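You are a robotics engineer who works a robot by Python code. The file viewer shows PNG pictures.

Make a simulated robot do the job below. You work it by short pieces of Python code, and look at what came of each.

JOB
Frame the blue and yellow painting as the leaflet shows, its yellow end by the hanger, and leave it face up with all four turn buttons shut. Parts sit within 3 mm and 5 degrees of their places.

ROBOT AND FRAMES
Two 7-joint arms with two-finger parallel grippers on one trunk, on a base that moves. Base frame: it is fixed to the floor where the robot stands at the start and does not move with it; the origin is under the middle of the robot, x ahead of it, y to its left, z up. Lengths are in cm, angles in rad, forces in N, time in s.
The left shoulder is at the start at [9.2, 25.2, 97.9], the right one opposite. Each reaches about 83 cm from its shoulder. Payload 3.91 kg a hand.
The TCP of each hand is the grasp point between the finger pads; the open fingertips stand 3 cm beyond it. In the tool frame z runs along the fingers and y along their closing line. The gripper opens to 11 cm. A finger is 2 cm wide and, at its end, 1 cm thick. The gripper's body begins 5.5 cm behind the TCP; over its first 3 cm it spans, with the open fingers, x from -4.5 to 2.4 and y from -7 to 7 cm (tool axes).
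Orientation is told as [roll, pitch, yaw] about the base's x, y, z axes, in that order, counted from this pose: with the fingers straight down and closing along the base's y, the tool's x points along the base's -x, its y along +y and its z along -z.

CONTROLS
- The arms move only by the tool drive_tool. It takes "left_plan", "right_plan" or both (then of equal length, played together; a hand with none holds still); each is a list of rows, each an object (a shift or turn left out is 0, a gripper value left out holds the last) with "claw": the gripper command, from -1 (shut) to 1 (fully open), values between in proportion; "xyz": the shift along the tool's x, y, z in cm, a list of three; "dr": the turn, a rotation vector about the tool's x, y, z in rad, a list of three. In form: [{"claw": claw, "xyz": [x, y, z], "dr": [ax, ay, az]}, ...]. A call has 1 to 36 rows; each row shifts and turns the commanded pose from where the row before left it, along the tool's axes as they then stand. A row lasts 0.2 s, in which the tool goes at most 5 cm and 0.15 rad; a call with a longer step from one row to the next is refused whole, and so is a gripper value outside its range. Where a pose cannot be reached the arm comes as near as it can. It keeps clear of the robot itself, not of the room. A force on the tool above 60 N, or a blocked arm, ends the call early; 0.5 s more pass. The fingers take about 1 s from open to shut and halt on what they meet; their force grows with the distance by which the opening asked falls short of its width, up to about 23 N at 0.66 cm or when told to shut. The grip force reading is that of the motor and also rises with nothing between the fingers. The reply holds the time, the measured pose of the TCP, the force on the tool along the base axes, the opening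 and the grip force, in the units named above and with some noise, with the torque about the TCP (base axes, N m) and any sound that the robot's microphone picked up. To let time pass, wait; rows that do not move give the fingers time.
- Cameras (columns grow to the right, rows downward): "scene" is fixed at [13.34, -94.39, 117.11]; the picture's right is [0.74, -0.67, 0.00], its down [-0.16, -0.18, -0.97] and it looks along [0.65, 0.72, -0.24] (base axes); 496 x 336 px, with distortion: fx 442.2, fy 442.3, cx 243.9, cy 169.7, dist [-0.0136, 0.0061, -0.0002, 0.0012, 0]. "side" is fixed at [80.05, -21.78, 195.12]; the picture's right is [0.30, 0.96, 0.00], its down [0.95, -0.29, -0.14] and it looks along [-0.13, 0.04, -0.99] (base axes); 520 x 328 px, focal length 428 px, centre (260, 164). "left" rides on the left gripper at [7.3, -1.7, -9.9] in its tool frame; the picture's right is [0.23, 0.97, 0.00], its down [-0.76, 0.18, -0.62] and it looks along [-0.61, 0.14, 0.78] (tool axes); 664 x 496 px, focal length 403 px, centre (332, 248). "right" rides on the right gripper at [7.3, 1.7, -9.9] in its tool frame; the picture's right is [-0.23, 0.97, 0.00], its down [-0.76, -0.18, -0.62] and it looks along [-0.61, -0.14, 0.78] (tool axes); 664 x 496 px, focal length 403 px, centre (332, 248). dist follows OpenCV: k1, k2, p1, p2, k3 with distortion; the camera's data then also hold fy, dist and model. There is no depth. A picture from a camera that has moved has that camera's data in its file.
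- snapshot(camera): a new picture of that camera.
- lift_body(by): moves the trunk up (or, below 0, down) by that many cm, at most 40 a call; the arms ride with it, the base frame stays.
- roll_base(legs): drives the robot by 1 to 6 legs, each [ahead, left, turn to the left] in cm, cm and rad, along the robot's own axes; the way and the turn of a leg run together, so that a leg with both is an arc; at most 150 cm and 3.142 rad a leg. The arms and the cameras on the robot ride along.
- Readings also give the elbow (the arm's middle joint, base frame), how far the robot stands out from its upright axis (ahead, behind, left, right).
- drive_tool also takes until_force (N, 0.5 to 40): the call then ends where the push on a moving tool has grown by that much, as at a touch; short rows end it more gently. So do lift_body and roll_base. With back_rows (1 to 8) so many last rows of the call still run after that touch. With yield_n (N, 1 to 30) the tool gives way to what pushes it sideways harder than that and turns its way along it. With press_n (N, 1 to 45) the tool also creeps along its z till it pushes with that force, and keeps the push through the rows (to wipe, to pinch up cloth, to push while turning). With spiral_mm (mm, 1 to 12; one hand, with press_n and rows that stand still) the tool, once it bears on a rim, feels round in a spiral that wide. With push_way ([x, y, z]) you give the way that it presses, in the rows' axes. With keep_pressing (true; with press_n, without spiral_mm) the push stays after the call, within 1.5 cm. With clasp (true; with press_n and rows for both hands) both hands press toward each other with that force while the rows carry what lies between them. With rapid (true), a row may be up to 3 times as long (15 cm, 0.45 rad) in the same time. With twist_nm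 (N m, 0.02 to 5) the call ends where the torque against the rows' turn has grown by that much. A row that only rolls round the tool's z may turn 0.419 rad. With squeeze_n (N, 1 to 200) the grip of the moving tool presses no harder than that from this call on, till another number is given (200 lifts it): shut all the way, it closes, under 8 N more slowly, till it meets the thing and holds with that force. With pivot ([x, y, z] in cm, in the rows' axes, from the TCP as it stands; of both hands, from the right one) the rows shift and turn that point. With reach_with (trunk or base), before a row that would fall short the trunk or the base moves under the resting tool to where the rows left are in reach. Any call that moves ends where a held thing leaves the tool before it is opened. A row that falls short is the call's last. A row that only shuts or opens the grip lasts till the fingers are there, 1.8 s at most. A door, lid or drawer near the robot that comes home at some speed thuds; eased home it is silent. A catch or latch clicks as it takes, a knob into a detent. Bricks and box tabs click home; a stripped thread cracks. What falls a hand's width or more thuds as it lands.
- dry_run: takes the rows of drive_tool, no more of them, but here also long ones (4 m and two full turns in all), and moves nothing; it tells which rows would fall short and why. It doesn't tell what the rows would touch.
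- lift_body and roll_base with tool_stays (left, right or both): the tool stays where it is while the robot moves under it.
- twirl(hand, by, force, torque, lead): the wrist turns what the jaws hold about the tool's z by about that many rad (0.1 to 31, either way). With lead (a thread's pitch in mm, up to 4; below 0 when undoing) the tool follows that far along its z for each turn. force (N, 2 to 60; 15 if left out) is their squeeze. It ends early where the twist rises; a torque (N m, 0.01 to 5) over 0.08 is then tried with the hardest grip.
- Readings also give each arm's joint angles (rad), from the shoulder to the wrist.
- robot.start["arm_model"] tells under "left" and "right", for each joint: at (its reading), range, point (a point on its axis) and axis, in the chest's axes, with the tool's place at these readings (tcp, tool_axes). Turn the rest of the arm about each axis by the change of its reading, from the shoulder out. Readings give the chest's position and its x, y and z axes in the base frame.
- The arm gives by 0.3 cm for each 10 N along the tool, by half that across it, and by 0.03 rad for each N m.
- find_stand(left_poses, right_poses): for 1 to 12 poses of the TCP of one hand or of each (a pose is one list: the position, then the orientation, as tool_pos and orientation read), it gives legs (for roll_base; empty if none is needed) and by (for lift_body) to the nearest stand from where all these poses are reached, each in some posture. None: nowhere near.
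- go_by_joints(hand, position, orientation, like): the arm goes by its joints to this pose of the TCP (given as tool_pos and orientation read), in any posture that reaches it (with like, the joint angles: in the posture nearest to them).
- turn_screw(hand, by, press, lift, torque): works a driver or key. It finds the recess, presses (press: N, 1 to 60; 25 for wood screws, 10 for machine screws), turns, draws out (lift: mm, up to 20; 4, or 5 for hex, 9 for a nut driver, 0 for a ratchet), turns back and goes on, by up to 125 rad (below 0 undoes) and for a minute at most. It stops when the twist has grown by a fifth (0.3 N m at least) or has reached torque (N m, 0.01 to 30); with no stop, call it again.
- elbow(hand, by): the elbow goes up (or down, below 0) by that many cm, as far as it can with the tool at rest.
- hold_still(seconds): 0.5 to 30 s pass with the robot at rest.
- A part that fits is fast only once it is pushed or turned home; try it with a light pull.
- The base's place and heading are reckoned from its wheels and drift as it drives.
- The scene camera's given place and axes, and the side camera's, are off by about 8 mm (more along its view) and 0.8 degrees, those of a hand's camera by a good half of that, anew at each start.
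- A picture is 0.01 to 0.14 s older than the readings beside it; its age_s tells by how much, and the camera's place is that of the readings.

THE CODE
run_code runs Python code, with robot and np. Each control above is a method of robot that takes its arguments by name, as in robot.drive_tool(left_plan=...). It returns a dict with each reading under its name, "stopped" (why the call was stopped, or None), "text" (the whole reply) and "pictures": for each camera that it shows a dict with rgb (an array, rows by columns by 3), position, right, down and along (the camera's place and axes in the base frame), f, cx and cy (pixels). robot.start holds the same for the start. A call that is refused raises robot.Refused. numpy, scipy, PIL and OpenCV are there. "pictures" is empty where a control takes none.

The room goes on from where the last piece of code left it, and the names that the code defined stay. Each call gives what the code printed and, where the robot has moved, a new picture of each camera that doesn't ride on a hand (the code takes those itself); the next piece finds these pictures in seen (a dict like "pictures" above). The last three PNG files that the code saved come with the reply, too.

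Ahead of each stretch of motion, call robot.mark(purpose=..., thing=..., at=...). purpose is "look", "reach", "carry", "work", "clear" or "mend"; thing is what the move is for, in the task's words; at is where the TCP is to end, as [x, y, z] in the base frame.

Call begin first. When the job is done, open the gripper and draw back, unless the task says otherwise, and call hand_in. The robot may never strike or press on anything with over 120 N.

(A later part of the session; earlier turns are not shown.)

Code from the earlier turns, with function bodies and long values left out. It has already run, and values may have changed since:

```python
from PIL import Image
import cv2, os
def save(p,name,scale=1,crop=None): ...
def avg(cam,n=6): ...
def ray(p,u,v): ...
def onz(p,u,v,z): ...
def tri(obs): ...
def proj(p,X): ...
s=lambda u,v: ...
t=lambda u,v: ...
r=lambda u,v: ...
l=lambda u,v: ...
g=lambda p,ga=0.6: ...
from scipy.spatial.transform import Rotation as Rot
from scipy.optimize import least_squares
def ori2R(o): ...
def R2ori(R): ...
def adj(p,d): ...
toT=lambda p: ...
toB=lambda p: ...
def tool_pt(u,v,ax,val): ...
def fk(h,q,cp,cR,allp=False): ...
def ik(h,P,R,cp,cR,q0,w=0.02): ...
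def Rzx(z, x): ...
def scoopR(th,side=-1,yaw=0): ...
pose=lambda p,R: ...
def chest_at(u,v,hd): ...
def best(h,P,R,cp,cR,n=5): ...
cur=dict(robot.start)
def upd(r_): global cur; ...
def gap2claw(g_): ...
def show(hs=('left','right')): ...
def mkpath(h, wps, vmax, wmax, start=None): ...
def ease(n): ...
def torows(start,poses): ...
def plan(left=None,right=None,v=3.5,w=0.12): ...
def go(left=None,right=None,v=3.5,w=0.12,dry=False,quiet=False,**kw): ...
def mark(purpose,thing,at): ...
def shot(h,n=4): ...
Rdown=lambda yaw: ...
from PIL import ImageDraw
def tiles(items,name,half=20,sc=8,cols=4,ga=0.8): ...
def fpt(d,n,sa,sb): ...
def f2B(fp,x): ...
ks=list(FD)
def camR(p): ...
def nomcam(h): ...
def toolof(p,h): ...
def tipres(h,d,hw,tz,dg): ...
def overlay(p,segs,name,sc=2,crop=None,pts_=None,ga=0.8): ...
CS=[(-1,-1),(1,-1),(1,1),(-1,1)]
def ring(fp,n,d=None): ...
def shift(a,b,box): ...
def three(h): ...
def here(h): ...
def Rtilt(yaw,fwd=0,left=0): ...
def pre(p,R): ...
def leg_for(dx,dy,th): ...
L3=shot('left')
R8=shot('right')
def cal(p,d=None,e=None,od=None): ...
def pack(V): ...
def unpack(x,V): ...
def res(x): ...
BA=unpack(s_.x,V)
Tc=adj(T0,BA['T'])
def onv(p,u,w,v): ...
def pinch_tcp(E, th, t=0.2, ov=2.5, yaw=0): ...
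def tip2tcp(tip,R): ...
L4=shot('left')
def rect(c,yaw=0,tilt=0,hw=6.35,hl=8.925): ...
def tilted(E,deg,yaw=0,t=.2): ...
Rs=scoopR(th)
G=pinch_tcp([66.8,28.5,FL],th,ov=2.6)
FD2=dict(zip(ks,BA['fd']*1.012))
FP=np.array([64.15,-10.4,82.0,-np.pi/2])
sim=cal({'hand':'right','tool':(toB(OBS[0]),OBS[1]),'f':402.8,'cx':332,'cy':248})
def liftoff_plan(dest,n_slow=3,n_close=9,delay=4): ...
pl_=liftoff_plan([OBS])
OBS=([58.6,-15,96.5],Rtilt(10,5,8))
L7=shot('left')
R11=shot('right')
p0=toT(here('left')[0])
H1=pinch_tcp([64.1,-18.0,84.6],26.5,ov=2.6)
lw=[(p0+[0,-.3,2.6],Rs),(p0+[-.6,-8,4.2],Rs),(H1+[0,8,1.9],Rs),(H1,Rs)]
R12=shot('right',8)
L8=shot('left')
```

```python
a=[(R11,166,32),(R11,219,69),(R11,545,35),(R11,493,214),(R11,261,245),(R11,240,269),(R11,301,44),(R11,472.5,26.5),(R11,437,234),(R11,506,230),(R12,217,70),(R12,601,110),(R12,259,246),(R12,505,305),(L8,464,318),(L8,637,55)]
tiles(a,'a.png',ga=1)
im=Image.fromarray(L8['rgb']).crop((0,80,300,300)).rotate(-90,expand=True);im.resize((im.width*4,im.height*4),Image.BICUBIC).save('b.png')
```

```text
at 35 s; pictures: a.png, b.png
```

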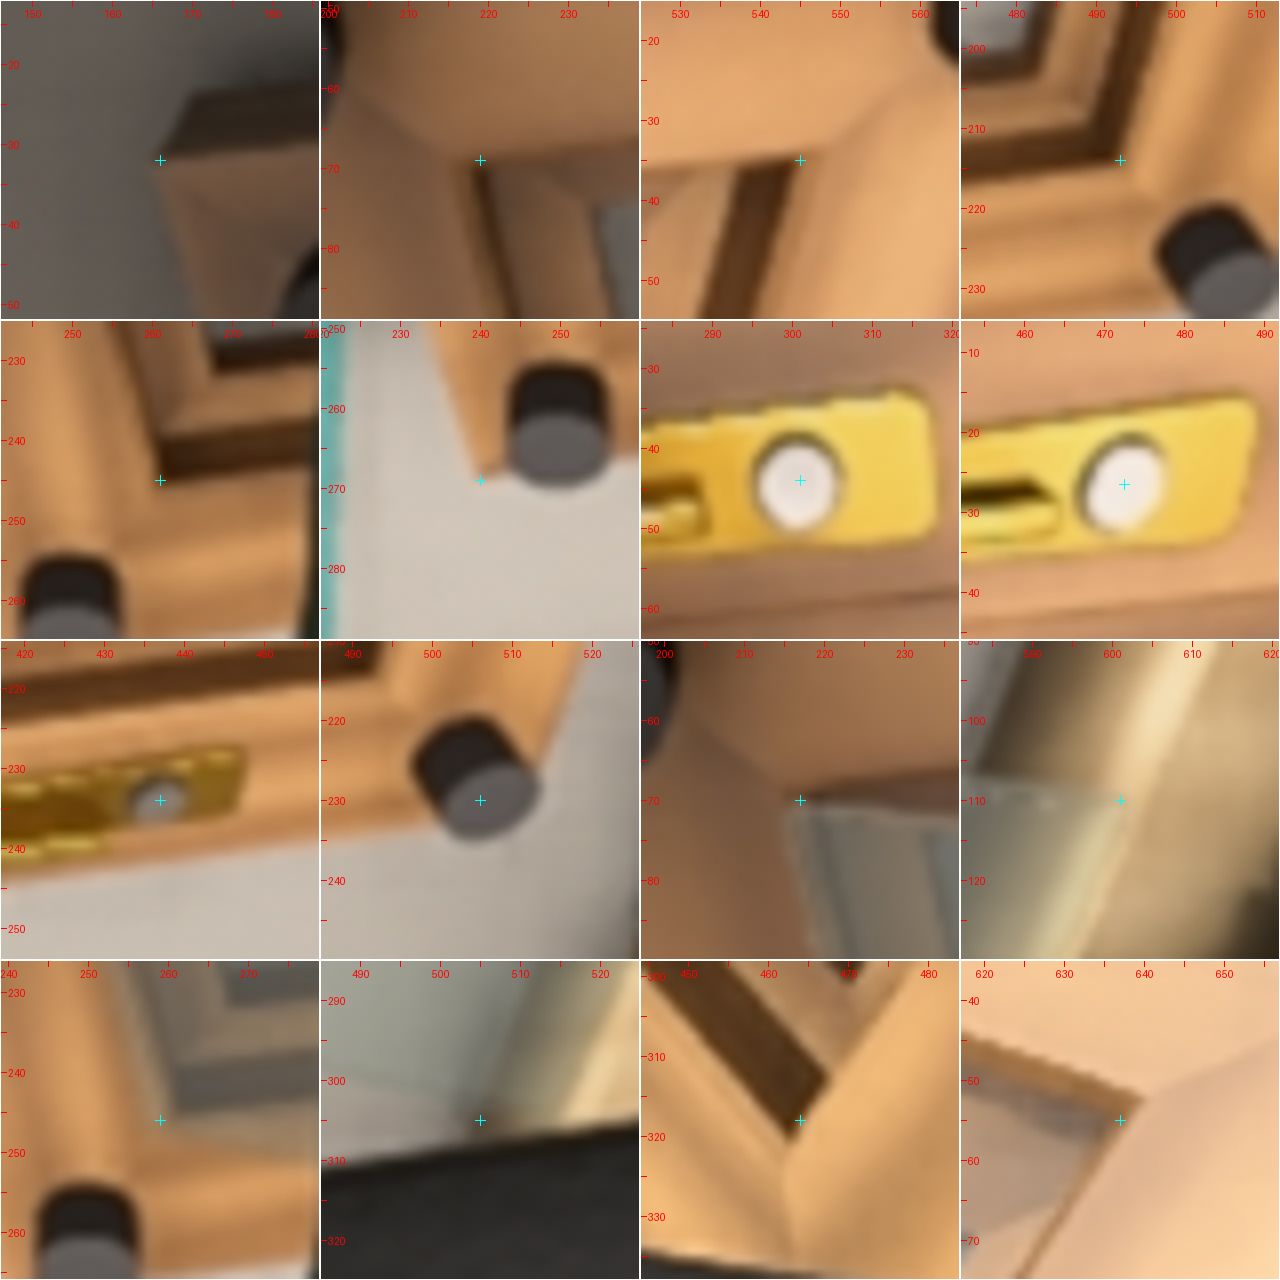

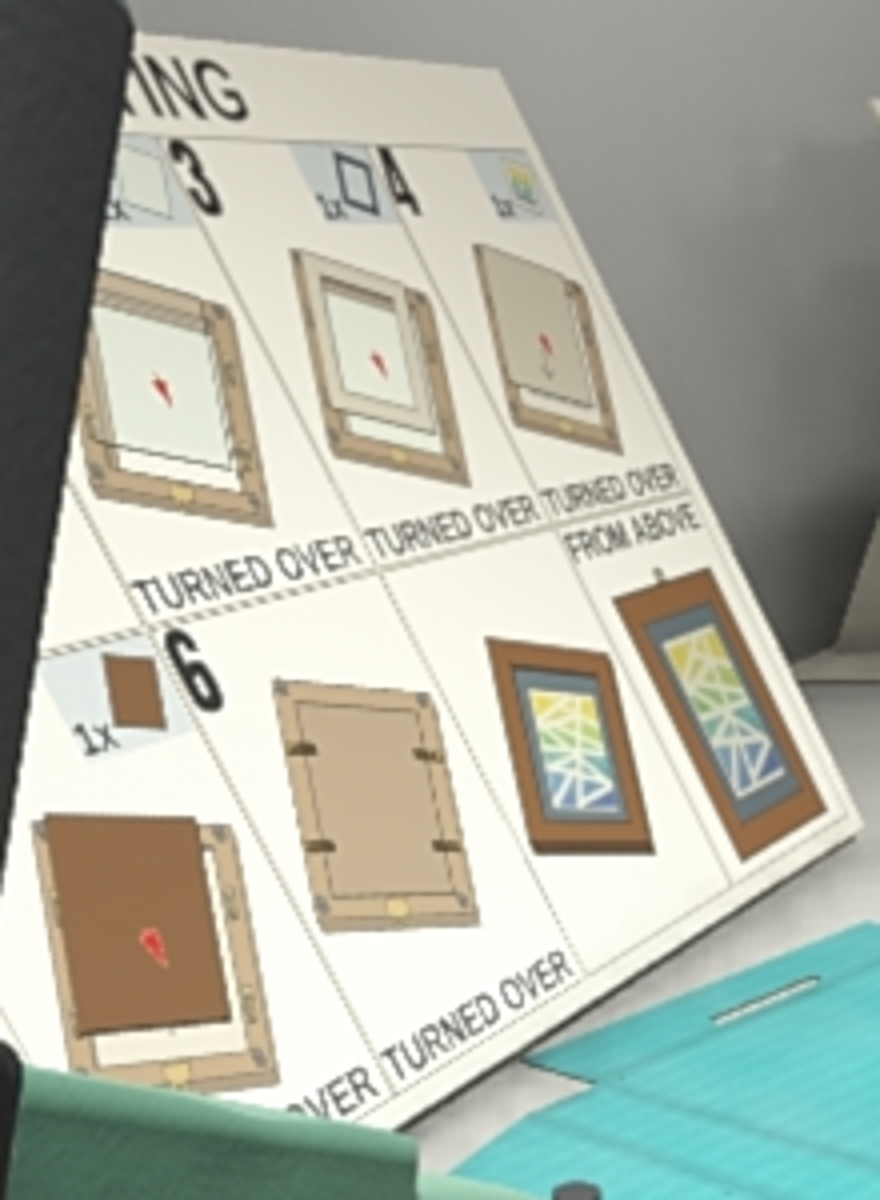

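```python
from scipy.ndimage import map_coordinates,gaussian_filter1d
def boxpts(x,y,z): return np.array([[a,b,c] for a in x for b in y for c in z],float)
def handmask(p,others=()):
    m=np.zeros(p['rgb'].shape[:2],np.uint8);c=cal(p)
    for (P,R),gp in [(p['tool'],p['gap'])]+list(others):
        for s_ in(1,-1):
            for bx in(boxpts((-1.1,1.1),(s_*(gp/2-.05),s_*(gp/2+1.25)),(-5.5,3.15)),boxpts((-1.1,1.1),(s_*gp/2,s_*(gp/2+1.9)),(-5.5,1.1))):
                X=bx@R.T+P
                if ((X-c['position'])@c['along']).min()>1: cv2.fillConvexPoly(m,cv2.convexHull(proj(c,X).astype(np.int32)),1)
    poly=[(0,378),(664,280),(664,496),(0,496)] if p['hand']=='right' else [(0,262),(664,364),(664,496),(0,496)]
    cv2.fillConvexPoly(m,np.array(poly,np.int32),1)
    return cv2.dilate(m,np.ones((7,7),np.uint8))>0
def edgepts(p,c,A,B,mask,k=3,n=40,img=None,thr=2.0,pol=0):
    X=np.linspace(A,B,n+4)[2:-2];X=X[(X-c['position'])@c['along']>2]
    if len(X)<3: return np.zeros((0,2))
    uv=proj(c,X);tt=uv[-1]-uv[0];tt/=np.linalg.norm(tt);nn=np.array([-tt[1],tt[0]]);out=[]
    im=(p['rgb'] if img is None else img).astype(float);ss=np.arange(-k-1.5,k+1.51,.25)
    for q in uv:
        if not(4<q[0]<im.shape[1]-4 and 4<q[1]<im.shape[0]-4) or mask[int(q[1]),int(q[0])]: continue
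        Q=q+ss[:,None,None]*nn+np.arange(-3,4)[None,:,None]*tt-.5
        pr=np.stack([map_coordinates(im[:,:,ch],[Q[...,1],Q[...,0]],order=1,mode='nearest').mean(1) for ch in range(3)],1)
        gr=gaussian_filter1d(pr,2,axis=0,order=1)*4;gm=np.linalg.norm(gr,axis=1) if pol==0 else pol*gr.sum(1)/1.7
        i=6+np.argmax(gm[6:-6])
        if gm[i]<thr or gm[i]<gm[i-1] or gm[i]<gm[i+1]: continue
        out.append(q+nn*(ss[i]+.25*.5*(gm[i-1]-gm[i+1])/(gm[i-1]-2*gm[i]+gm[i+1]-1e-9)))
    return np.array(out).reshape(-1,2)
def linres(c,A,B,uv):
    n_=np.cross(A-c['position'],B-c['position']);a,b,d=n_@c['right'],n_@c['down'],n_@c['along']
    return ((uv[:,0]-c['cx'])*a+(uv[:,1]-c['cy'])*b+d*c['f'])/np.hypot(a,b)
O11=[('ot',1,-1,165.6,31.7),('ob',1,-1,170,23.5),('wt',1,-1,218,69.3),('wt',-1,-1,544.6,35),('wt',-1,1,492.7,214),('wb',-1,1,488.7,208.8),('it',-1,1,483,203.3),('wt',1,1,260.7,245.2),('wb',1,1,261,239.5),('it',1,1,267.5,232),('ot',1,1,239.6,268.8),('ft',1,1,249.8,265.4),('ft',-1,1,507,229.7),('sc',1,-1,300.6,44.7),('sc',-1,-1,472.6,27),('sc',-1,1,437,234.3)]
OL8=[('wt',-1,1,462.8,320.7),('ct',-1,-1,640.5,52.4),('sc',-1,1,605/1.5,411/1.5)]
def res(x):
    r_=[]
    for p,O,e in((R11,O11,x[4:10]),(L8,OL8,x[10:16])): r_+=list(((proj(cal(p,None,e),f2B(x[:4],np.array([fpt(FD2,*o[:3]) for o in O])*x[16]))-[o[3:] for o in O])*2).ravel())
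    return np.r_[r_,x[4:16]/np.tile([.08]*3+[.003]*3,2)]
s_=least_squares(res,np.r_[FP,np.zeros(12),1],loss='soft_l1',x_scale='jac');print(s_.x.round(4).tolist());print(s_.fun.reshape(-1,2).T)
FP=s_.x[:4].copy()
for uv in[(215.3,70),(601.5,110.3),(258,247)]:
    o,d=ray(cal(R12),*uv);P,R=L8['tool'];o=R.T@(o-P);d=R.T@d;print(o-d*o[1]/d[1])
```

```text
[64.0377, -10.2179, 82.226, -1.5723, -0.0022, -0.0112, -0.039, -0.0011, 0.0005, -0.0004, 0.0022, 0.0112, 0.039, -0.0013, -0.0009, 0.0003, 0.9909]
[[-0.33 -0.75  1.58 -1.22 -0.37  0.11  0.32  0.87  0.03 -0.15 -0.84 -0.99  0.71  1.26  0.35 -0.37  0.44  0.17 -2.01 -0.03 -0.49  0.18  0.03  0.49
  -0.31]
 [ 0.4   0.95  0.61  0.76  0.24 -0.36  0.77 -0.13 -1.16  0.37  0.28 -0.98 -0.26 -2.86 -2.6   0.18 -1.43  0.02  3.37 -0.14 -0.38 -0.13  0.14 -0.44
   0.1 ]]
[ 6.46  0.   19.29]
[6.11 0.   1.52]
[-6.25  0.   19.42]
at 35 s; pictures: none, as the robot has not moved
```

```python
FD2={k:v*.992 for k,v in FD2.items()}
PS=np.array([6.31,8.86])
def sheet_corners(tool,sp,ps=None,top=0.1):
    # sp: x offset and z of the held edge, yaw about tool y, sag about tool x, roll about z, y offset
    ps=PS if ps is None else ps;P,R=tool;up=np.sign(R[2,1])
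    M=Rot.from_rotvec([sp[3],sp[2],sp[4]]).as_matrix()
    return np.array([P+R@(np.array([sp[0],sp[5],sp[1]])+M@[a*ps[0],up*top,b*2*ps[1]]) for a,b in((-1,0),(1,0),(1,1),(-1,1))])
def segs_of(c): return [(c[i],c[(i+1)%4]) for i in range(4)]
FE=[('ot',0),('ot',1),('ot',2),('ot',3),('wt',2),('wt',3),('wb',2),('wb',3),('it',2),('it',3),('ob',0)]
def fit_frame(p,fp,others=(),edges=FE,free=(),ks_=(3,2,1.5),mask=None,zs=.03):
    c=cal(p);m=handmask(p,others);d=dict(FD2);fp=np.array(fp,float);z0=fp[2]
    if mask is not None: m|=mask
    for k in ks_:
        E=[(n,i,edgepts(p,c,*ring(fp,n,d)[i],m,k)) for n,i in edges]
        def res(x):
            dd={**d,**dict(zip(free,x[4:]))}
            return np.r_[np.concatenate([linres(c,*ring(x[:4],n,dd)[i],uv) for n,i,uv in E])*2,(x[2]-z0)/zs*10,[(dd[f]-FD2[f])/.03 for f in free]]
        s_=least_squares(res,np.r_[fp,[d[f] for f in free]],loss='cauchy',x_scale='jac');fp=s_.x[:4];d.update(zip(free,s_.x[4:]))
    print('frame',fp.round(4).tolist(),[(n,i,len(uv),round(float(np.median(linres(c,*ring(fp,n,d)[i],uv))),2)) for n,i,uv in E if len(uv)],{f:round(float(d[f]),3) for f in free})
    return fp,d
FP[2]=82.2
FP,FD2=fit_frame(R11,FP,free=('L','W','l','w','l2','w2','hl','H','c'))
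def fit_sheet(p,tool,sp,ks_=(5,3,2),free_size=False,top=.1,img=None,sag=.01,name='a.png',thr=1.5):
    c=cal(p);m=handmask(p,[(tool,.2)]);sp=np.array(sp,float);ps=PS.copy();sp0=sp.copy()
    for k in ks_:
        E=[edgepts(p,c,*sg,m,k,60,img,thr) for sg in segs_of(sheet_corners(tool,sp,ps,top))]
        def res(x): return np.r_[np.concatenate([linres(c,*sg,uv) for sg,uv in zip(segs_of(sheet_corners(tool,x[:6],x[6:],top)),E)])*2,(x[3:6]-sp0[3:6])/[sag,.005,.08]*5,(x[6:]-PS)/(.05 if free_size else .002)*5]
        s_=least_squares(res,np.r_[sp,ps],loss='soft_l1',x_scale='jac');sp=s_.x[:6];ps=s_.x[6:]
    C=sheet_corners(tool,sp,ps,top)
    print('sheet',sp.round(4).tolist(),ps.round(3).tolist(),[(len(uv),round(float(np.median(linres(c,*sg,uv))),2),round(float(np.median(abs(linres(c,*sg,uv)))),2)) for sg,uv in zip(segs_of(C),E) if len(uv)]);print(toT(C))
    overlay(c,segs_of(C),name,2);im=Image.open(name);dr=ImageDraw.Draw(im)
    for x,y in np.concatenate(E)*2: dr.point([x,y],fill='blue')
    im.save(name);return sp,ps
sp,ps=fit_sheet(R12,L8['tool'],[-.15,1.55,.015,0,0,0],free_size=True,top=0)
print(proj(cal(L8),sheet_corners(L8['tool'],sp,ps)))
overlay(cal(L8),segs_of(sheet_corners(L8['tool'],sp,ps))+ring(FP,'ot',FD2)+ring(FP,'wt',FD2),'b.png',3,(260,0,664,360))
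```

```text
frame [64.0376, -10.1853, 82.2, -1.5717] [('ot', 0, 26, -0.03), ('ot', 1, 38, -0.05), ('ot', 2, 15, -0.05), ('ot', 3, 40, 0.0), ('wt', 2, 15, -0.11), ('wt', 3, 40, 0.04), ('wb', 2, 15, 0.14), ('wb', 3, 40, -0.05), ('it', 2, 15, -0.03), ('it', 3, 40, 0.01), ('ob', 0, 19, 0.03)] {'L': 10.967, 'W': 8.383, 'l': 8.962, 'w': 6.424, 'l2': 8.326, 'w2': 5.773, 'hl': 0.601, 'H': 1.424, 'c': 0.132}
sheet [-0.2694, 1.5091, 0.0171, 0.0027, -0.0016, 0.001] [6.435, 8.846] [(30, -0.23, 0.44), (58, 0.17, 0.39), (56, -0.02, 0.2), (17, 0.06, 0.08)]
[[ 70.77  -3.44  91.75]
 [ 57.9   -3.26  91.93]
 [ 57.56 -19.07  84.  ]
 [ 70.42 -19.25  83.81]]
[[292.64 328.88]
 [378.77  -0.6 ]
 [350.6  -49.72]
 [308.91 149.54]]
at 35 s; pictures: a.png, b.png
```

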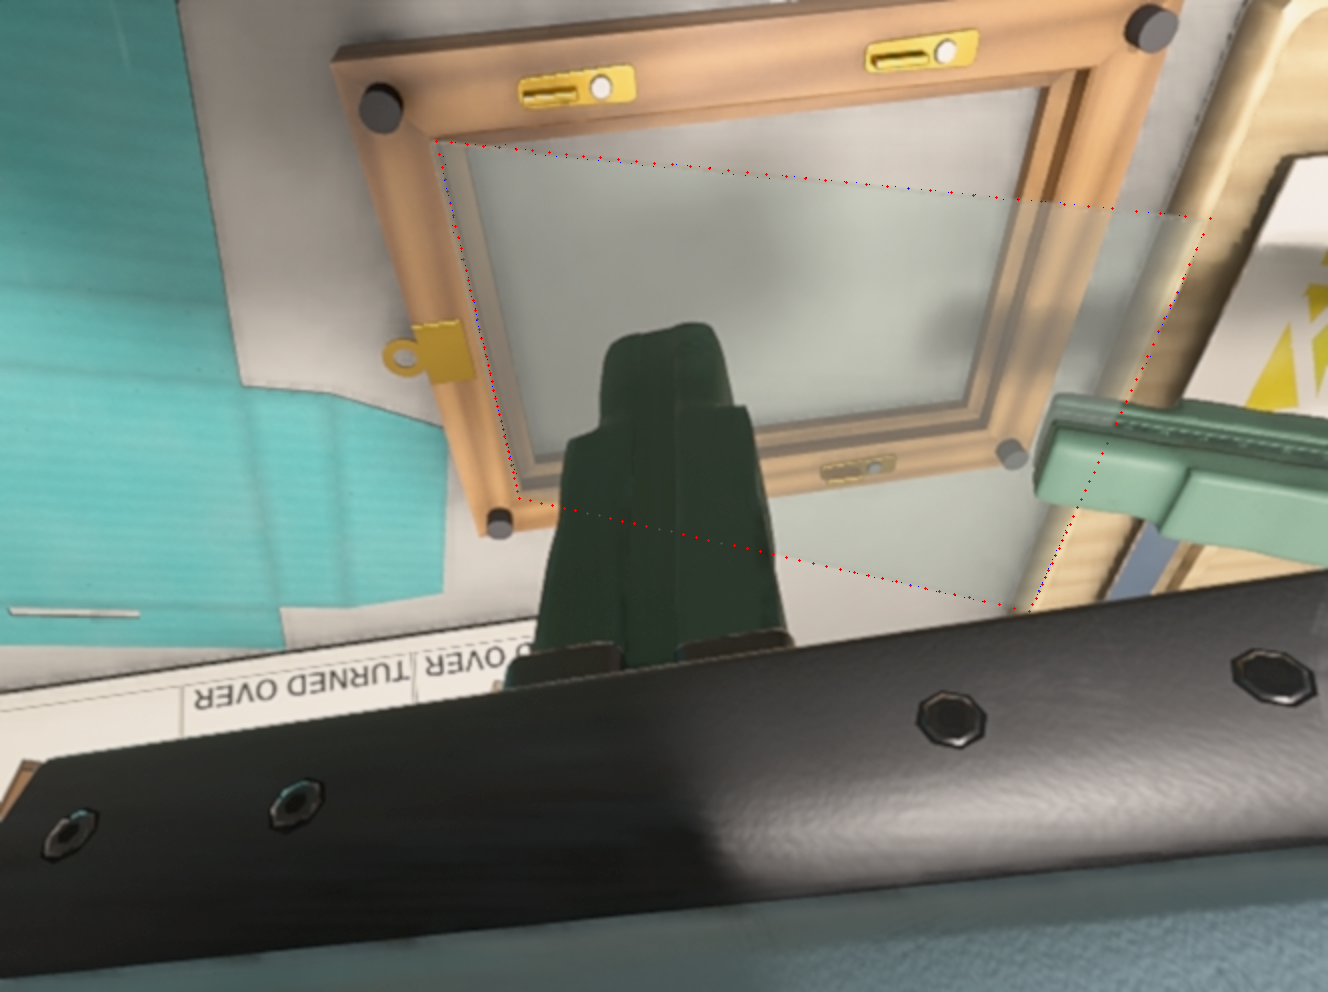

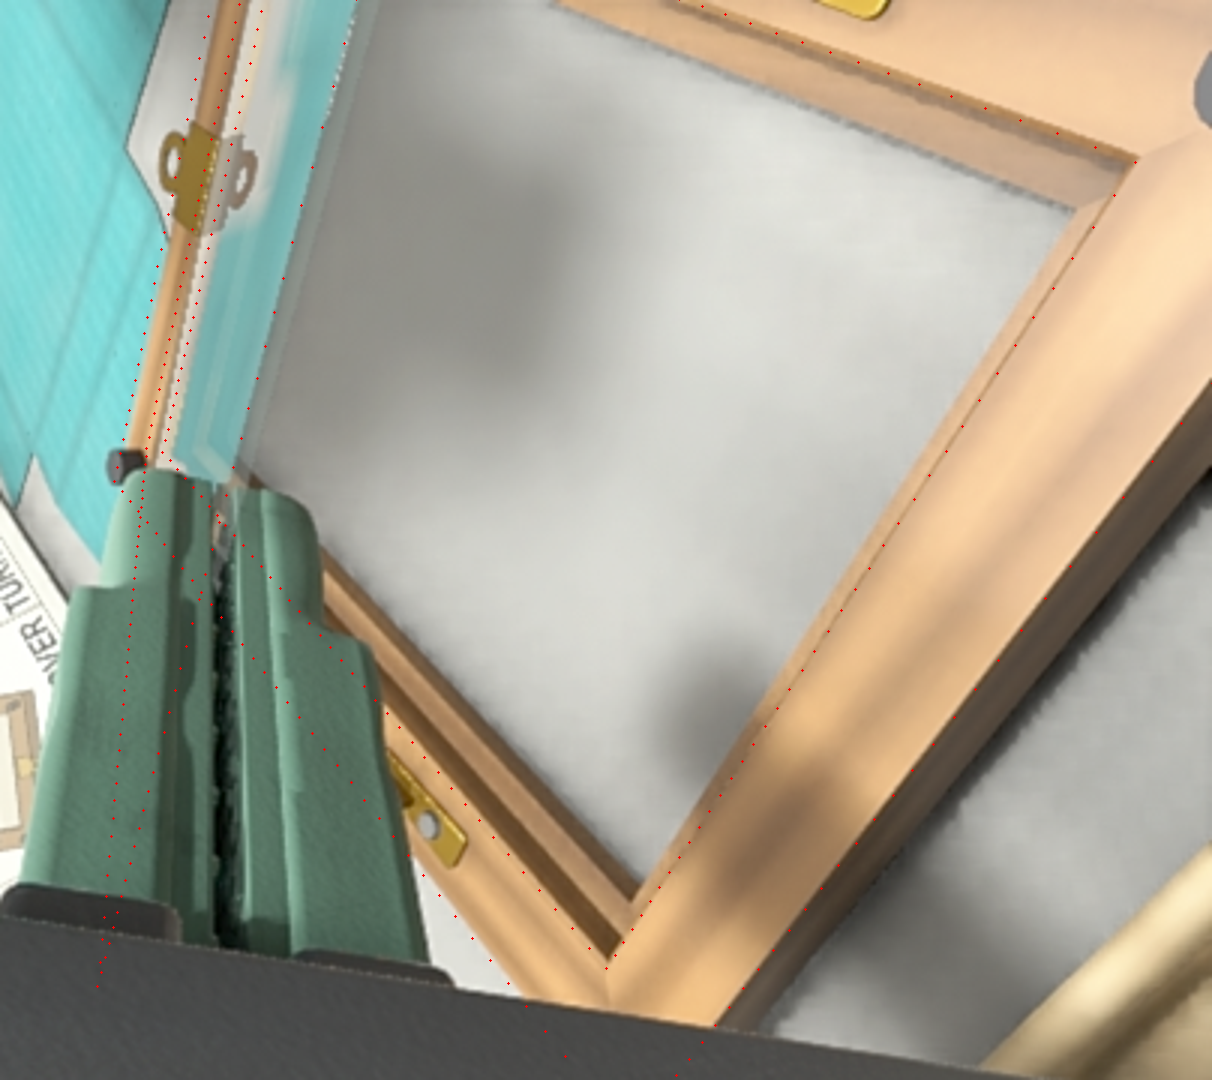

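```python
def sil(c,tool,sp,ps,t):
    top=segs_of(sheet_corners(tool,sp,ps,t/2));bot=segs_of(sheet_corners(tool,sp,ps,-t/2));cen=sheet_corners(tool,sp,ps,t/2).mean(0)
    return [b if (c['position']-(a[0]+a[1])/2)@((a[0]+a[1])/2-cen)>0 else a for a,b in zip(top,bot)]
def fit_sheet(p,tool,sp,t,ks_=(5,3,2),free_size=False,img=None,sag=.01,name='a.png',thr=1.5,c=None,toponly=False):
    c=c or cal(p);m=handmask(p,[(tool,.2)]);sp=np.array(sp,float);ps=PS.copy();sp0=sp.copy()
    SG=(lambda sp,ps:segs_of(sheet_corners(tool,sp,ps,t/2))) if toponly else (lambda sp,ps:sil(c,tool,sp,ps,t))
    for k in ks_:
        E=[edgepts(p,c,*sg,m,k,60,img,thr) for sg in SG(sp,ps)]
        def res(x): return np.r_[np.concatenate([linres(c,*sg,uv) for sg,uv in zip(SG(x[:6],x[6:]),E)])*2]
        def full(x):
            r_=res(x);r_=np.sign(r_)*np.sqrt(np.log1p(r_**2))
            return np.r_[r_,(x[3:6]-sp0[3:6])/[sag,.005,.1]*2,(x[6:]-PS)/(.1 if free_size else .002)*2]
        s_=least_squares(full,np.r_[sp,ps],x_scale='jac');sp=s_.x[:6];ps=s_.x[6:]
    print('sheet',sp.round(4).tolist(),ps.round(3).tolist(),[(len(uv),round(float(np.median(linres(c,*sg,uv))),2),round(float(np.median(abs(linres(c,*sg,uv)))),2)) for sg,uv in zip(SG(sp,ps),E) if len(uv)]);print('lower corners',toT(sheet_corners(tool,sp,ps,-t/2)).round(2).tolist())
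    if name:
        overlay(c,SG(sp,ps),name,2);im=Image.open(name);dr=ImageDraw.Draw(im)
        for x,y in np.concatenate(E)*2: dr.point([x,y],fill='blue')
        im.save(name)
    return sp,ps
def bgdiff(a,b,box=(20,20,200,300),gain=.62):
    sh=shift(a,b,box);A=cv2.warpAffine(a['rgb'].astype(np.float32),np.float32([[1,0,sh[0]],[0,1,sh[1]]]),(664,496),flags=cv2.INTER_CUBIC)
    return b['rgb'].astype(float)-gain*A
dimg=bgdiff(R11,R12)
sp,ps=fit_sheet(R12,L8['tool'],[-.2,1.58,.017,0,0,0],.2,(3,2),True,dimg,name=None)
PS=np.array([6.35,8.89])
sp,ps=fit_sheet(R12,L8['tool'],[-.2,1.58,.017,0,0,0],.2,(3,2),False,dimg,name=None)
def tool_for(E,th,sp,t,side=-1,yaw=None):
    # tool pose that puts the sheet's far lower edge middle at E with tilt th, square to the frame
    yaw=FP[3]+np.pi/2 if yaw is None else yaw
    Rsh=scoopR(th,side,yaw);M=Rot.from_rotvec([sp[3],sp[2],sp[4]]).as_matrix();R=Rsh@M.T;up=np.sign(R[2,1])
    return toT(toB(E)-R@(np.array([sp[0],sp[5],sp[1]])+M@[0,-up*t/2,2*PS[1]])),R
def inframe(a,z,b=0): return toT(f2B(FP,[a,b,z]))
print(tool_for(inframe(FD2['l']-.5,.95),26.5,sp,.2)[0],toT(here('left')[0]))
```

```text
sheet [-0.2168, 1.5451, 0.016, 0.0016, -0.0067, -0.0347] [6.376, 8.882] [(31, -0.03, 0.23), (59, -0.01, 0.44), (58, -0.04, 0.12), (17, 0.01, 0.08)]
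lower corners [[70.66, -3.43, 91.65], [57.91, -3.28, 91.88], [57.58, -19.15, 83.9], [70.33, -19.29, 83.67]]
sheet [-0.1884, 1.5516, 0.0153, -0.0018, -0.0043, -0.066] [6.35, 8.89] [(31, -0.16, 0.39), (59, 0.04, 0.35), (59, -0.07, 0.19), (17, 0.15, 0.15)]
lower corners [[70.6, -3.45, 91.69], [57.91, -3.3, 91.89], [57.59, -19.15, 83.85], [70.29, -19.3, 83.65]]
[63.83 -1.36 91.8 ] [64.07 -2.   92.52]
at 35 s; pictures: none, as the robot has not moved
```

```python
w1=tool_for(inframe(FD2['l']-.5,1.6),26.5,sp,.2);w2=tool_for(inframe(FD2['l']-.45,.95),26,sp,.2)
go(left=[w1,w2],v=.3,w=.02,until_force=4)
R13=shot('right',8);tl=here('left')
FPn,_=fit_frame(R13,FP,[(tl,.2)],edges=[('ot',0),('ot',1),('ot',2),('ot',3),('wt',2),('wt',3),('ob',0)])
sp2,_=fit_sheet(R13,tl,sp,.2,(4,2),False,bgdiff(R11,R13,(20,20,150,300)))
def report(tool,sp,t,fp):
    C=toT(sheet_corners(tool,sp,None,-t/2))-fp[:3];C=C@Rot.from_euler('z',fp[3]).as_matrix()
    print('in frame (a,b,z): held',C[:2].mean(0),'free',C[2:].mean(0),'free corners',C[2],C[3])
report(tl,sp2,.2,FPn)
```

```text
t 36.6 stopped None
left T [63.87 -1.11 91.63] z [0.012, -0.899, -0.438] x [-1.0, -0.008, -0.011] F [0.5, -0.3, -0.5] M [0.02, 0.01, -0.02] gap 0.11 23.1 
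   q [2.379, 0.094, -1.682, 1.735, -1.609, 0.34, -1.375] elb [ 62.44  46.71 103.45]
["left joints allow a turn about the tool's z of: [1.571, -4.712]"]
frame [64.0284, -10.1622, 82.1432, -1.5714] [('ot', 0, 25, -0.01), ('ot', 1, 38, -0.09), ('ot', 2, 15, 0.06), ('ot', 3, 29, 0.03), ('wt', 2, 15, -0.0), ('wt', 3, 40, -0.02), ('ob', 0, 18, 0.07)] {}
sheet [-0.1715, 1.6198, 0.0143, -0.0054, -0.0032, 0.0401] [6.35, 8.89] [(29, 0.0, 0.04), (59, 0.01, 0.17), (48, -0.01, 0.16), (22, -0.03, 0.04)]
lower corners [[70.41, -2.52, 90.81], [57.71, -2.48, 90.79], [57.67, -18.42, 82.91], [70.37, -18.46, 82.92]]
in frame (a,b,z): held [-7.66  0.03  8.65] free [ 8.28 -0.    0.77] free corners [ 8.26 -6.35  0.76] [8.3  6.35 0.78]
at 37 s; pictures: scene, side, a.png
```

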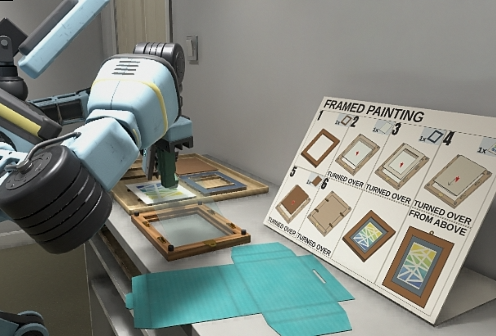

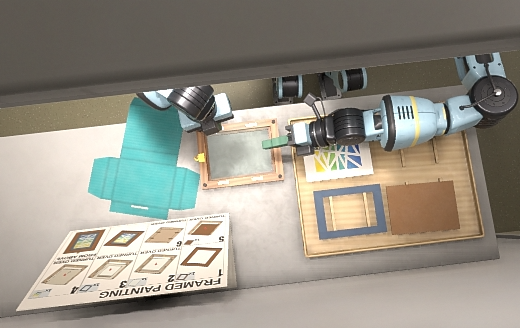

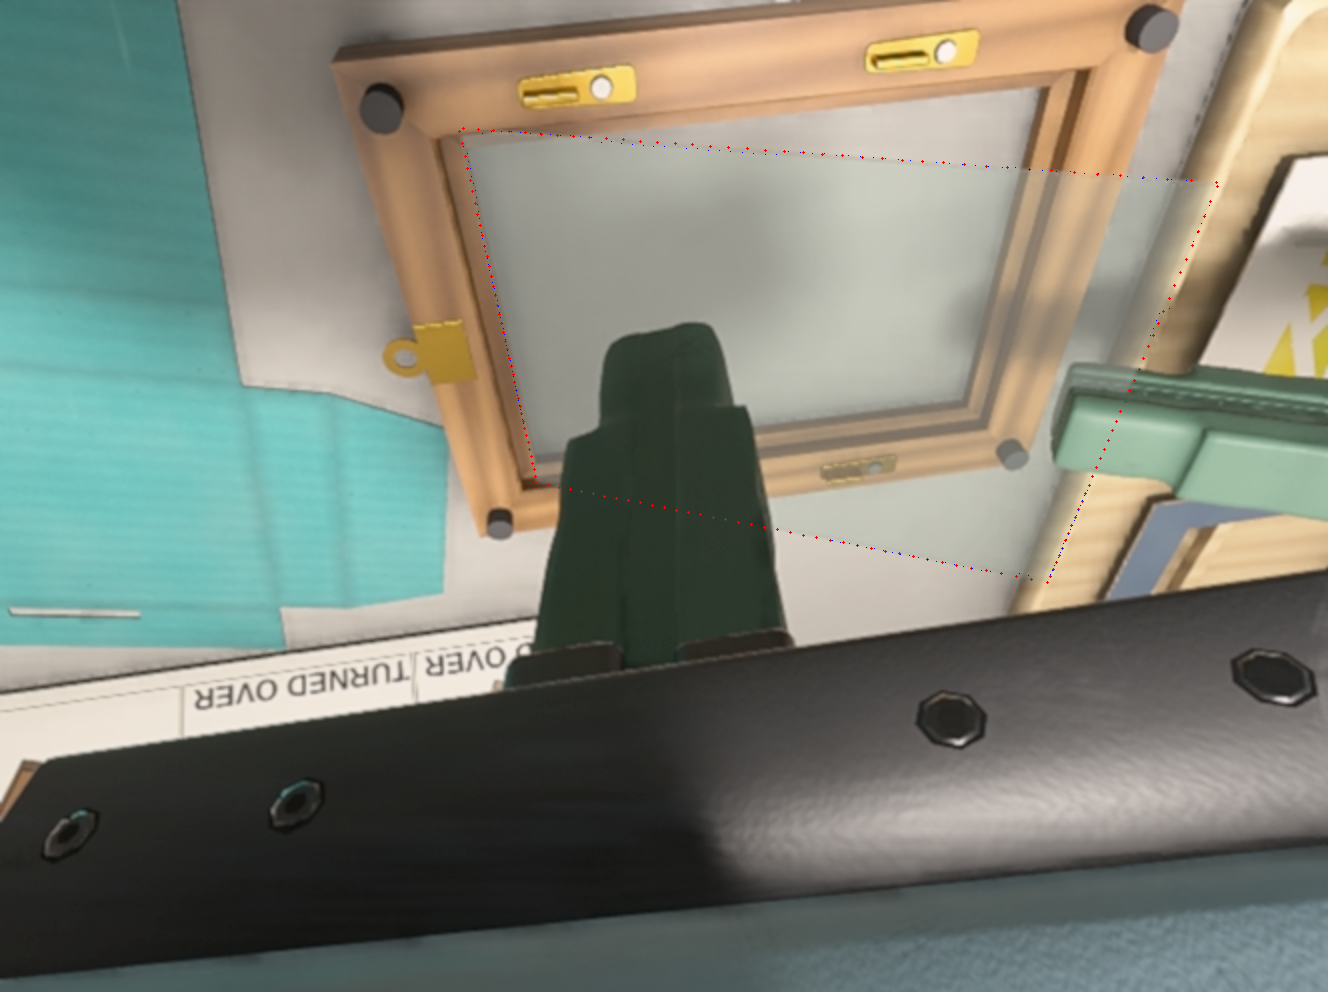

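```python
def laydown_plan(sp,t,fp,zrest,side=-1,push=.08,thend=52,gapo=4.6,qclear=.85):
    P0,R0_=here('left');yaw=fp[3]+np.pi/2;Y=Rot.from_euler('z',yaw).as_matrix()
    M=Rot.from_rotvec([0,sp[2],0]).as_matrix();low=-np.sign(R0_[2,1]);Ln=2*PS[1]
    th0=np.degrees(np.arcsin(-R0_[2,2]));d=3-sp[1]
    E=toT(f2B(fp,[FD2['l']-t*np.sin(np.radians(th0))+push,0,zrest]))
    def ps_(al,th,gp,dz=0,fw=0):
        a=np.radians(al);N=E+Y@[0,Ln*np.cos(a)-fw,Ln*np.sin(a)+dz];R=scoopR(th,side,yaw)@M.T
        return toB(N)-R@[sp[0],low*gp/2,sp[1]],R
    Pa,Ra=ps_(th0,th0,t,.05);out=[]
    rv=Rot.from_matrix(R0_.T@Ra).as_rotvec()
    for a in(.3,.7,1): out.append((P0+(Pa-P0)*a,R0_@Rot.from_rotvec(rv*a).as_matrix(),None))
    for gp in(1.3,2.4,3.5,gapo,gapo):
        al=th0-np.degrees(np.arcsin((gp-t)/2/Ln));out.append((*ps_(al,th0,gp),gp))
    ae=np.degrees(np.arcsin((FD2['H']+qclear+d*np.sin(np.radians(thend))-zrest)/Ln))
    for s_ in ease(10): out.append((*ps_(al+(ae-al)*s_,th0+(thend-th0)*s_,gapo,0,(t*.3+.04)*s_),gapo))
    print('first shift',toT(Pa-P0),'end',toT(out[-1][0]),ae)
    return torows((P0,R0_),out),toT(out[-1][0])
rows,endp=laydown_plan(sp2,.2,FPn,FD2['hl'])
print(robot.dry_run(left_plan=rows)['text'])
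mark('carry','glass',endp)
upd(robot.drive_tool(left_plan=rows));show(['left'])
R14=shot('right',6);L9=shot('left')
overlay(cal(R14),ring(FPn,'ot',FD2),'a.png');save(L9,'b.png',1.5)
```

```text
first shift [-0.04 -0.62 -0.24] end [63.84 -2.47 88.2 ] 8.931743300146625
every row is in reach
t 41.0 stopped None
left T [63.96 -2.38 88.22] z [0.014, -0.617, -0.786] x [-1.0, -0.009, -0.011] F [-0.1, -0.2, -0.8] M [-0.02, 0.01, -0.04] gap 4.65 0.2 
   q [2.47, -0.106, -1.682, 1.503, -1.335, 0.787, -1.539] elb [ 61.14  39.89 105.8 ]
at 41 s; pictures: scene, side, a.png, b.png
```

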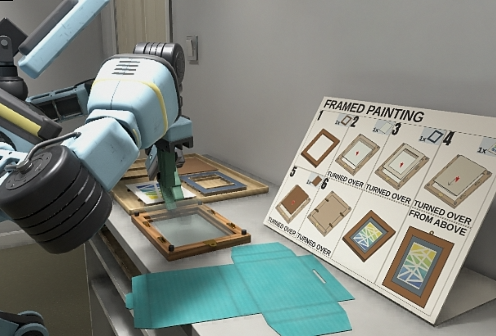

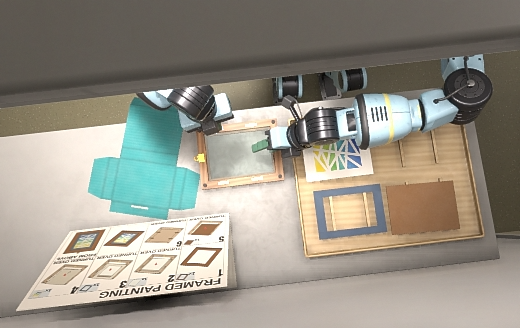

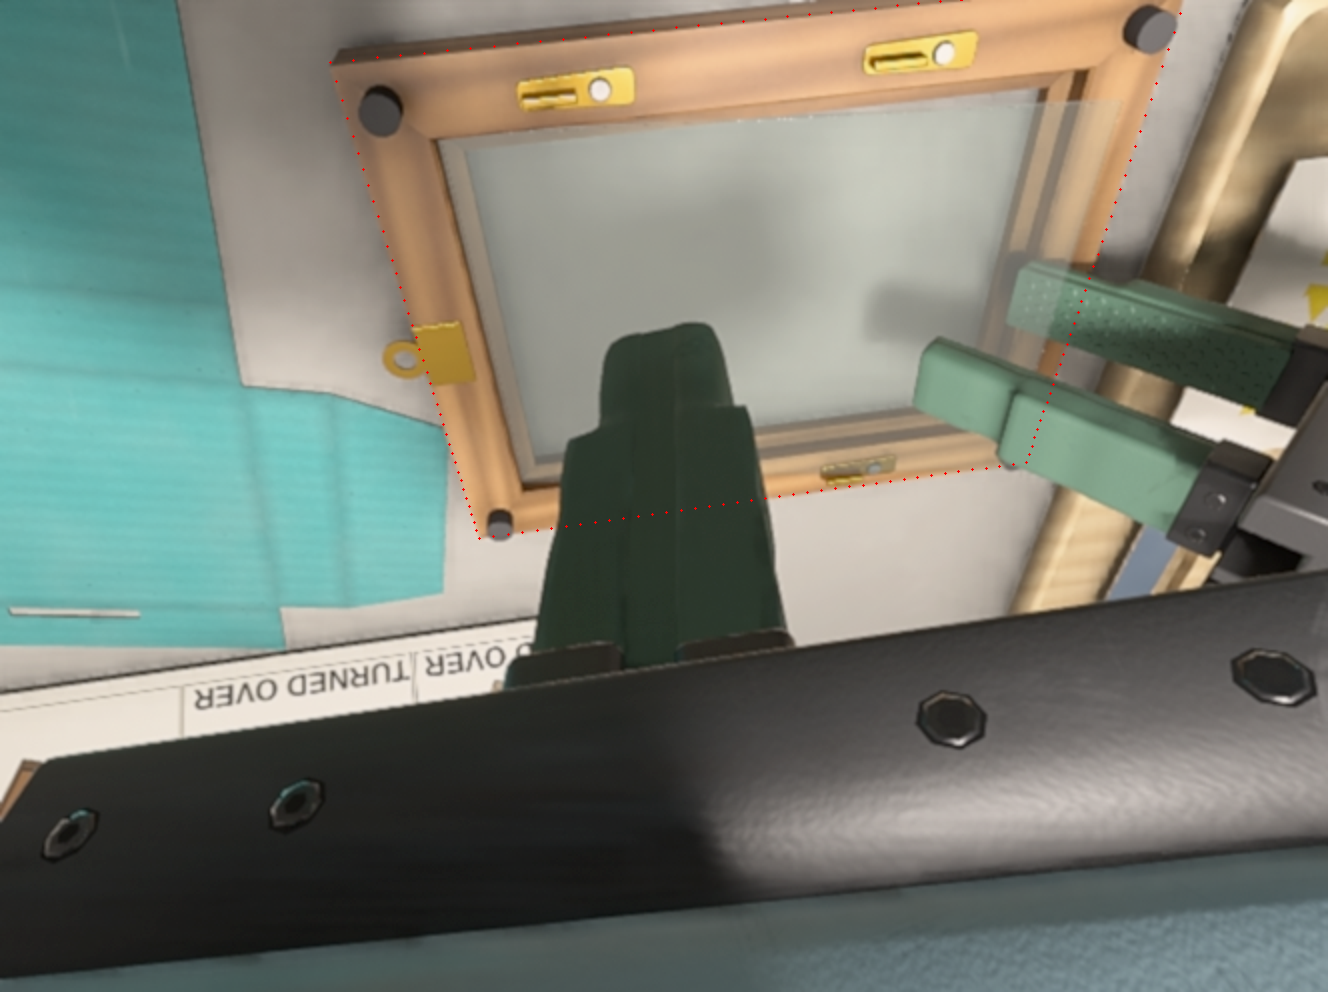

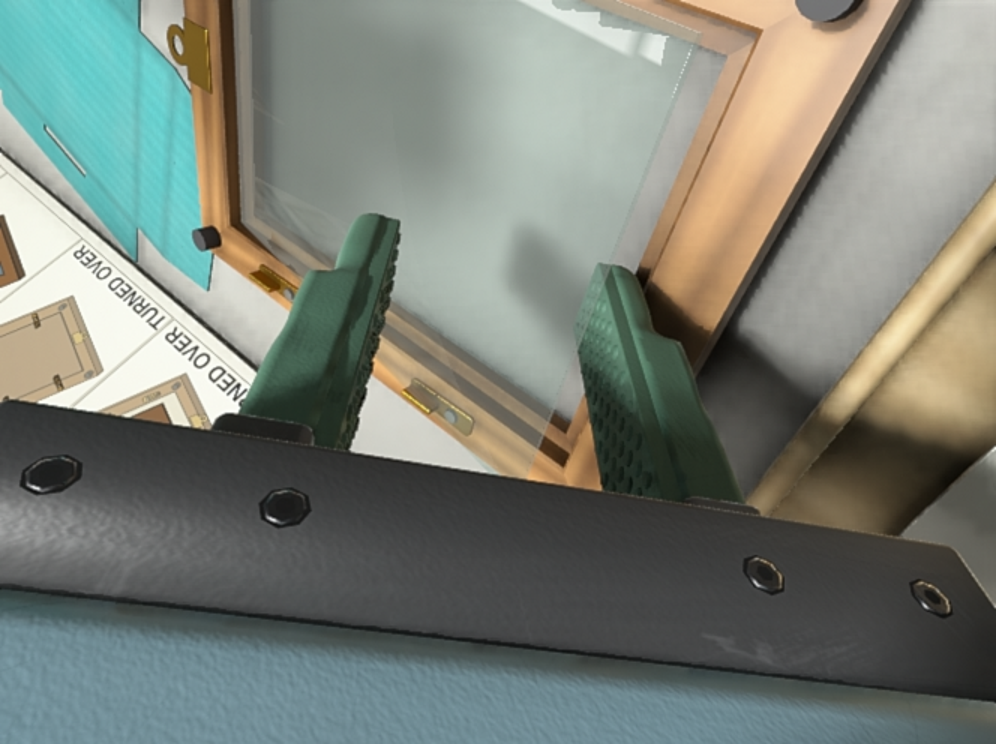

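```python
p0=toT(here('left')[0]);e_=p0+[0,1.9,-.12]
mark('clear','glass',e_)
go(left=[(e_,None)],v=.25)
R15=shot('right',6);L10=shot('left')
save(R15,'a.png',2.8,(150,0,620,290));save(L10,'b.png',2)
```

```text
t 43.3 stopped None
left T [63.77 -0.61 88.19] z [0.015, -0.618, -0.786] x [-1.0, -0.009, -0.012] F [0.6, -0.1, 0.1] M [0.04, 0.0, -0.01] gap 4.64 0.1 
   q [2.494, -0.054, -1.703, 1.571, -1.328, 0.763, -1.527] elb [ 61.19  41.88 106.68]
["left joints allow a turn about the tool's z of: [1.396, -3.84]"]
at 43 s; pictures: scene, side, a.png, b.png
```

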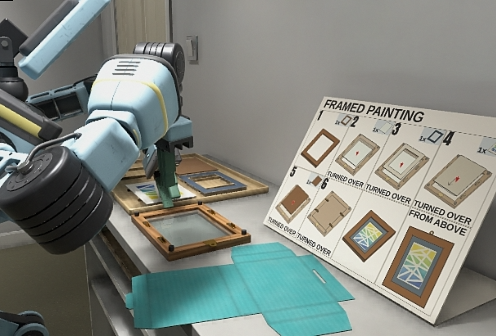

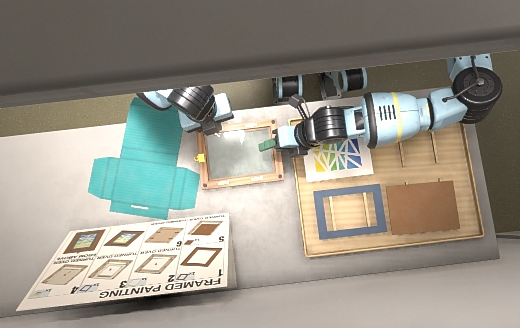

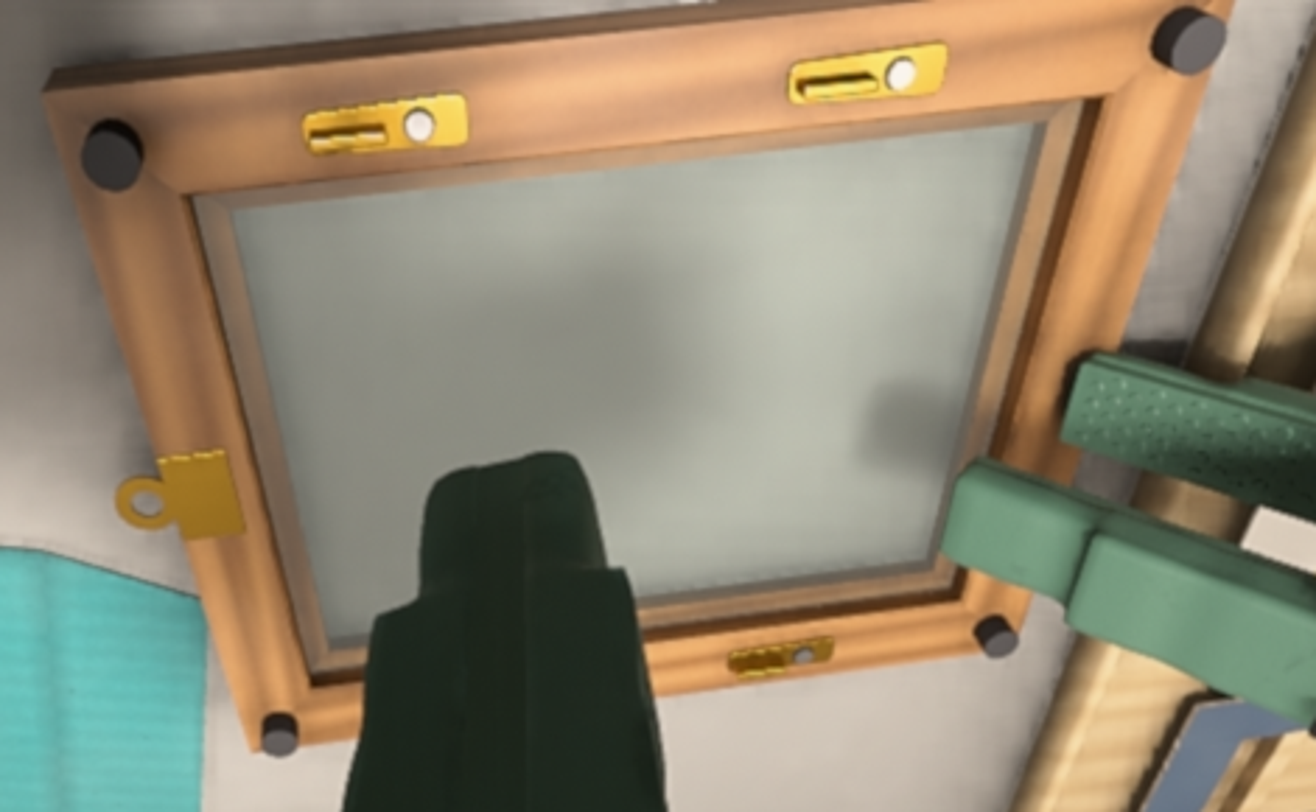

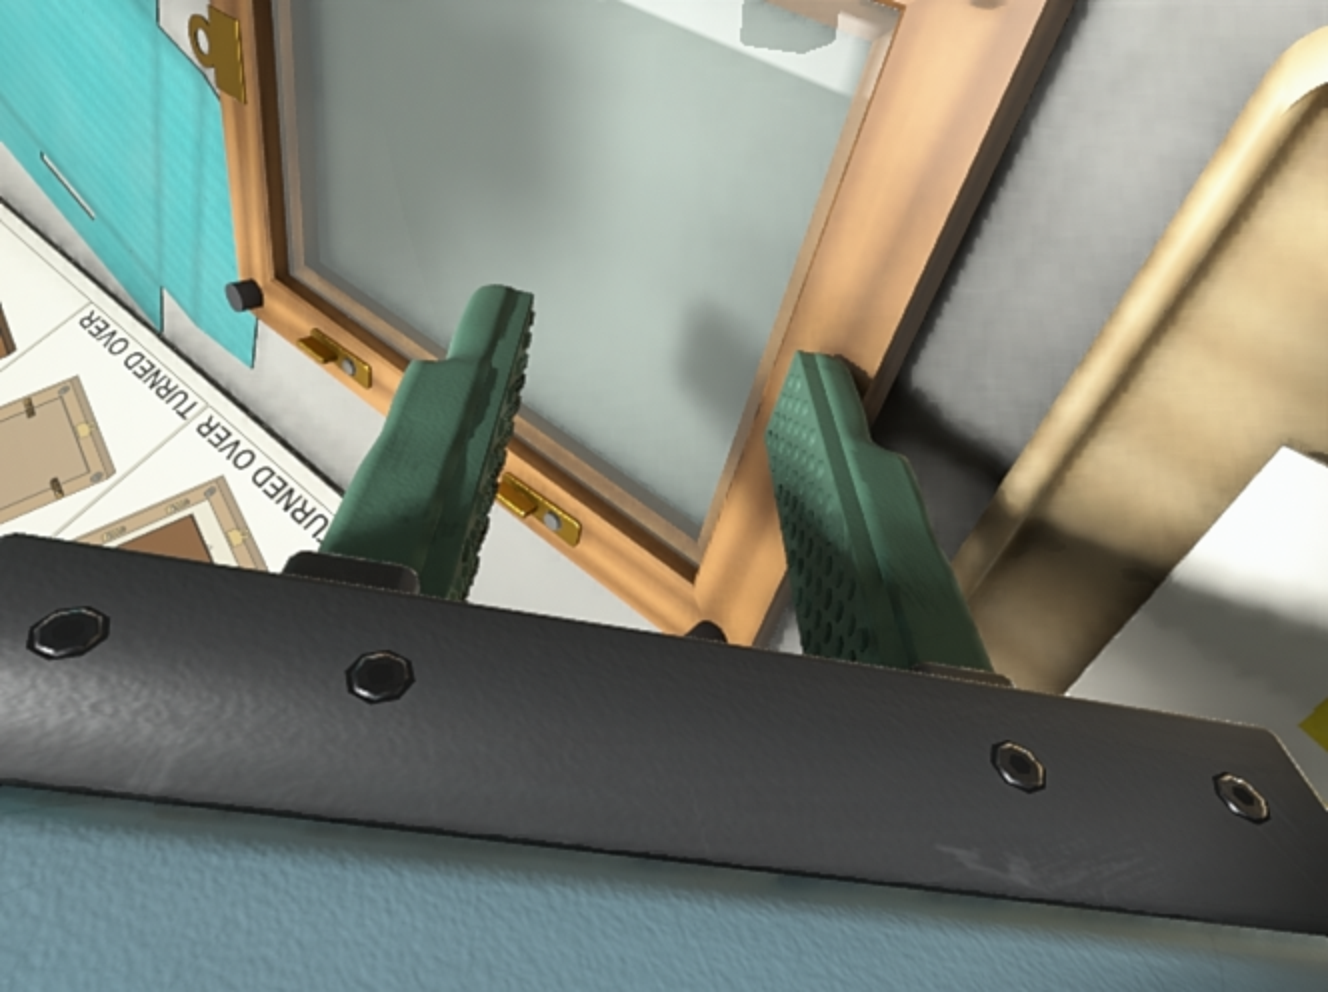

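```python
c8=cal(R8,None,BA['e'][42:48]);c3=cal(L3,None,BA['e'][36:42])
print('paint slats',[toT(onz(c8,*uv,83.07)) for uv in[(50.3,87.3),(65.5,85.7),(232,66.2),(247.5,64.7)]])
print('mat slat',[toT(onz(c8,*uv,83.07)) for uv in[(346/2,617/2),(364/2,613/2),(392/2,705/2)]])
print('mat window R8',toT(onz(c8,300/2,624/2,83.22)),'corner',toT(onz(c8,108.5,300.3,83.22)))
overlay(cal(L4),rect([82.74,16.71,83.22])+rect([82.74,16.71,83.22],0,0,4.35,6.85),'a.png',6,(195,70,310,275))
print([toT(onz(Tc,170+u/4,85+v/4,83.22)) for u,v in[(573,425),(609,448),(839,395),(811,427),(868,586),(830,564),(598,619),(628,586)]])
```

```text
paint slats [array([60.71, 11.88, 83.07]), array([60.72, 12.61, 83.07]), array([60.72, 20.87, 83.07]), array([60.73, 21.65, 83.07])]
mat slat [array([78.55, 11.93, 83.07]), array([78.47, 12.67, 83.07]), array([85.07, 11.84, 83.07])]
mat window R8 [78.39 10.2  83.22] corner [76.36  7.86 83.22]
[array([76.42,  7.81, 83.22]), array([78.19,  9.96, 83.22]), array([76.48, 25.53, 83.22]), array([78.36, 23.37, 83.22]), array([89.03, 25.5 , 83.22]), array([87.35, 23.26, 83.22]), array([89.1 ,  7.76, 83.22]), array([87.23,  9.98, 83.22])]
at 43 s; pictures: a.png
```

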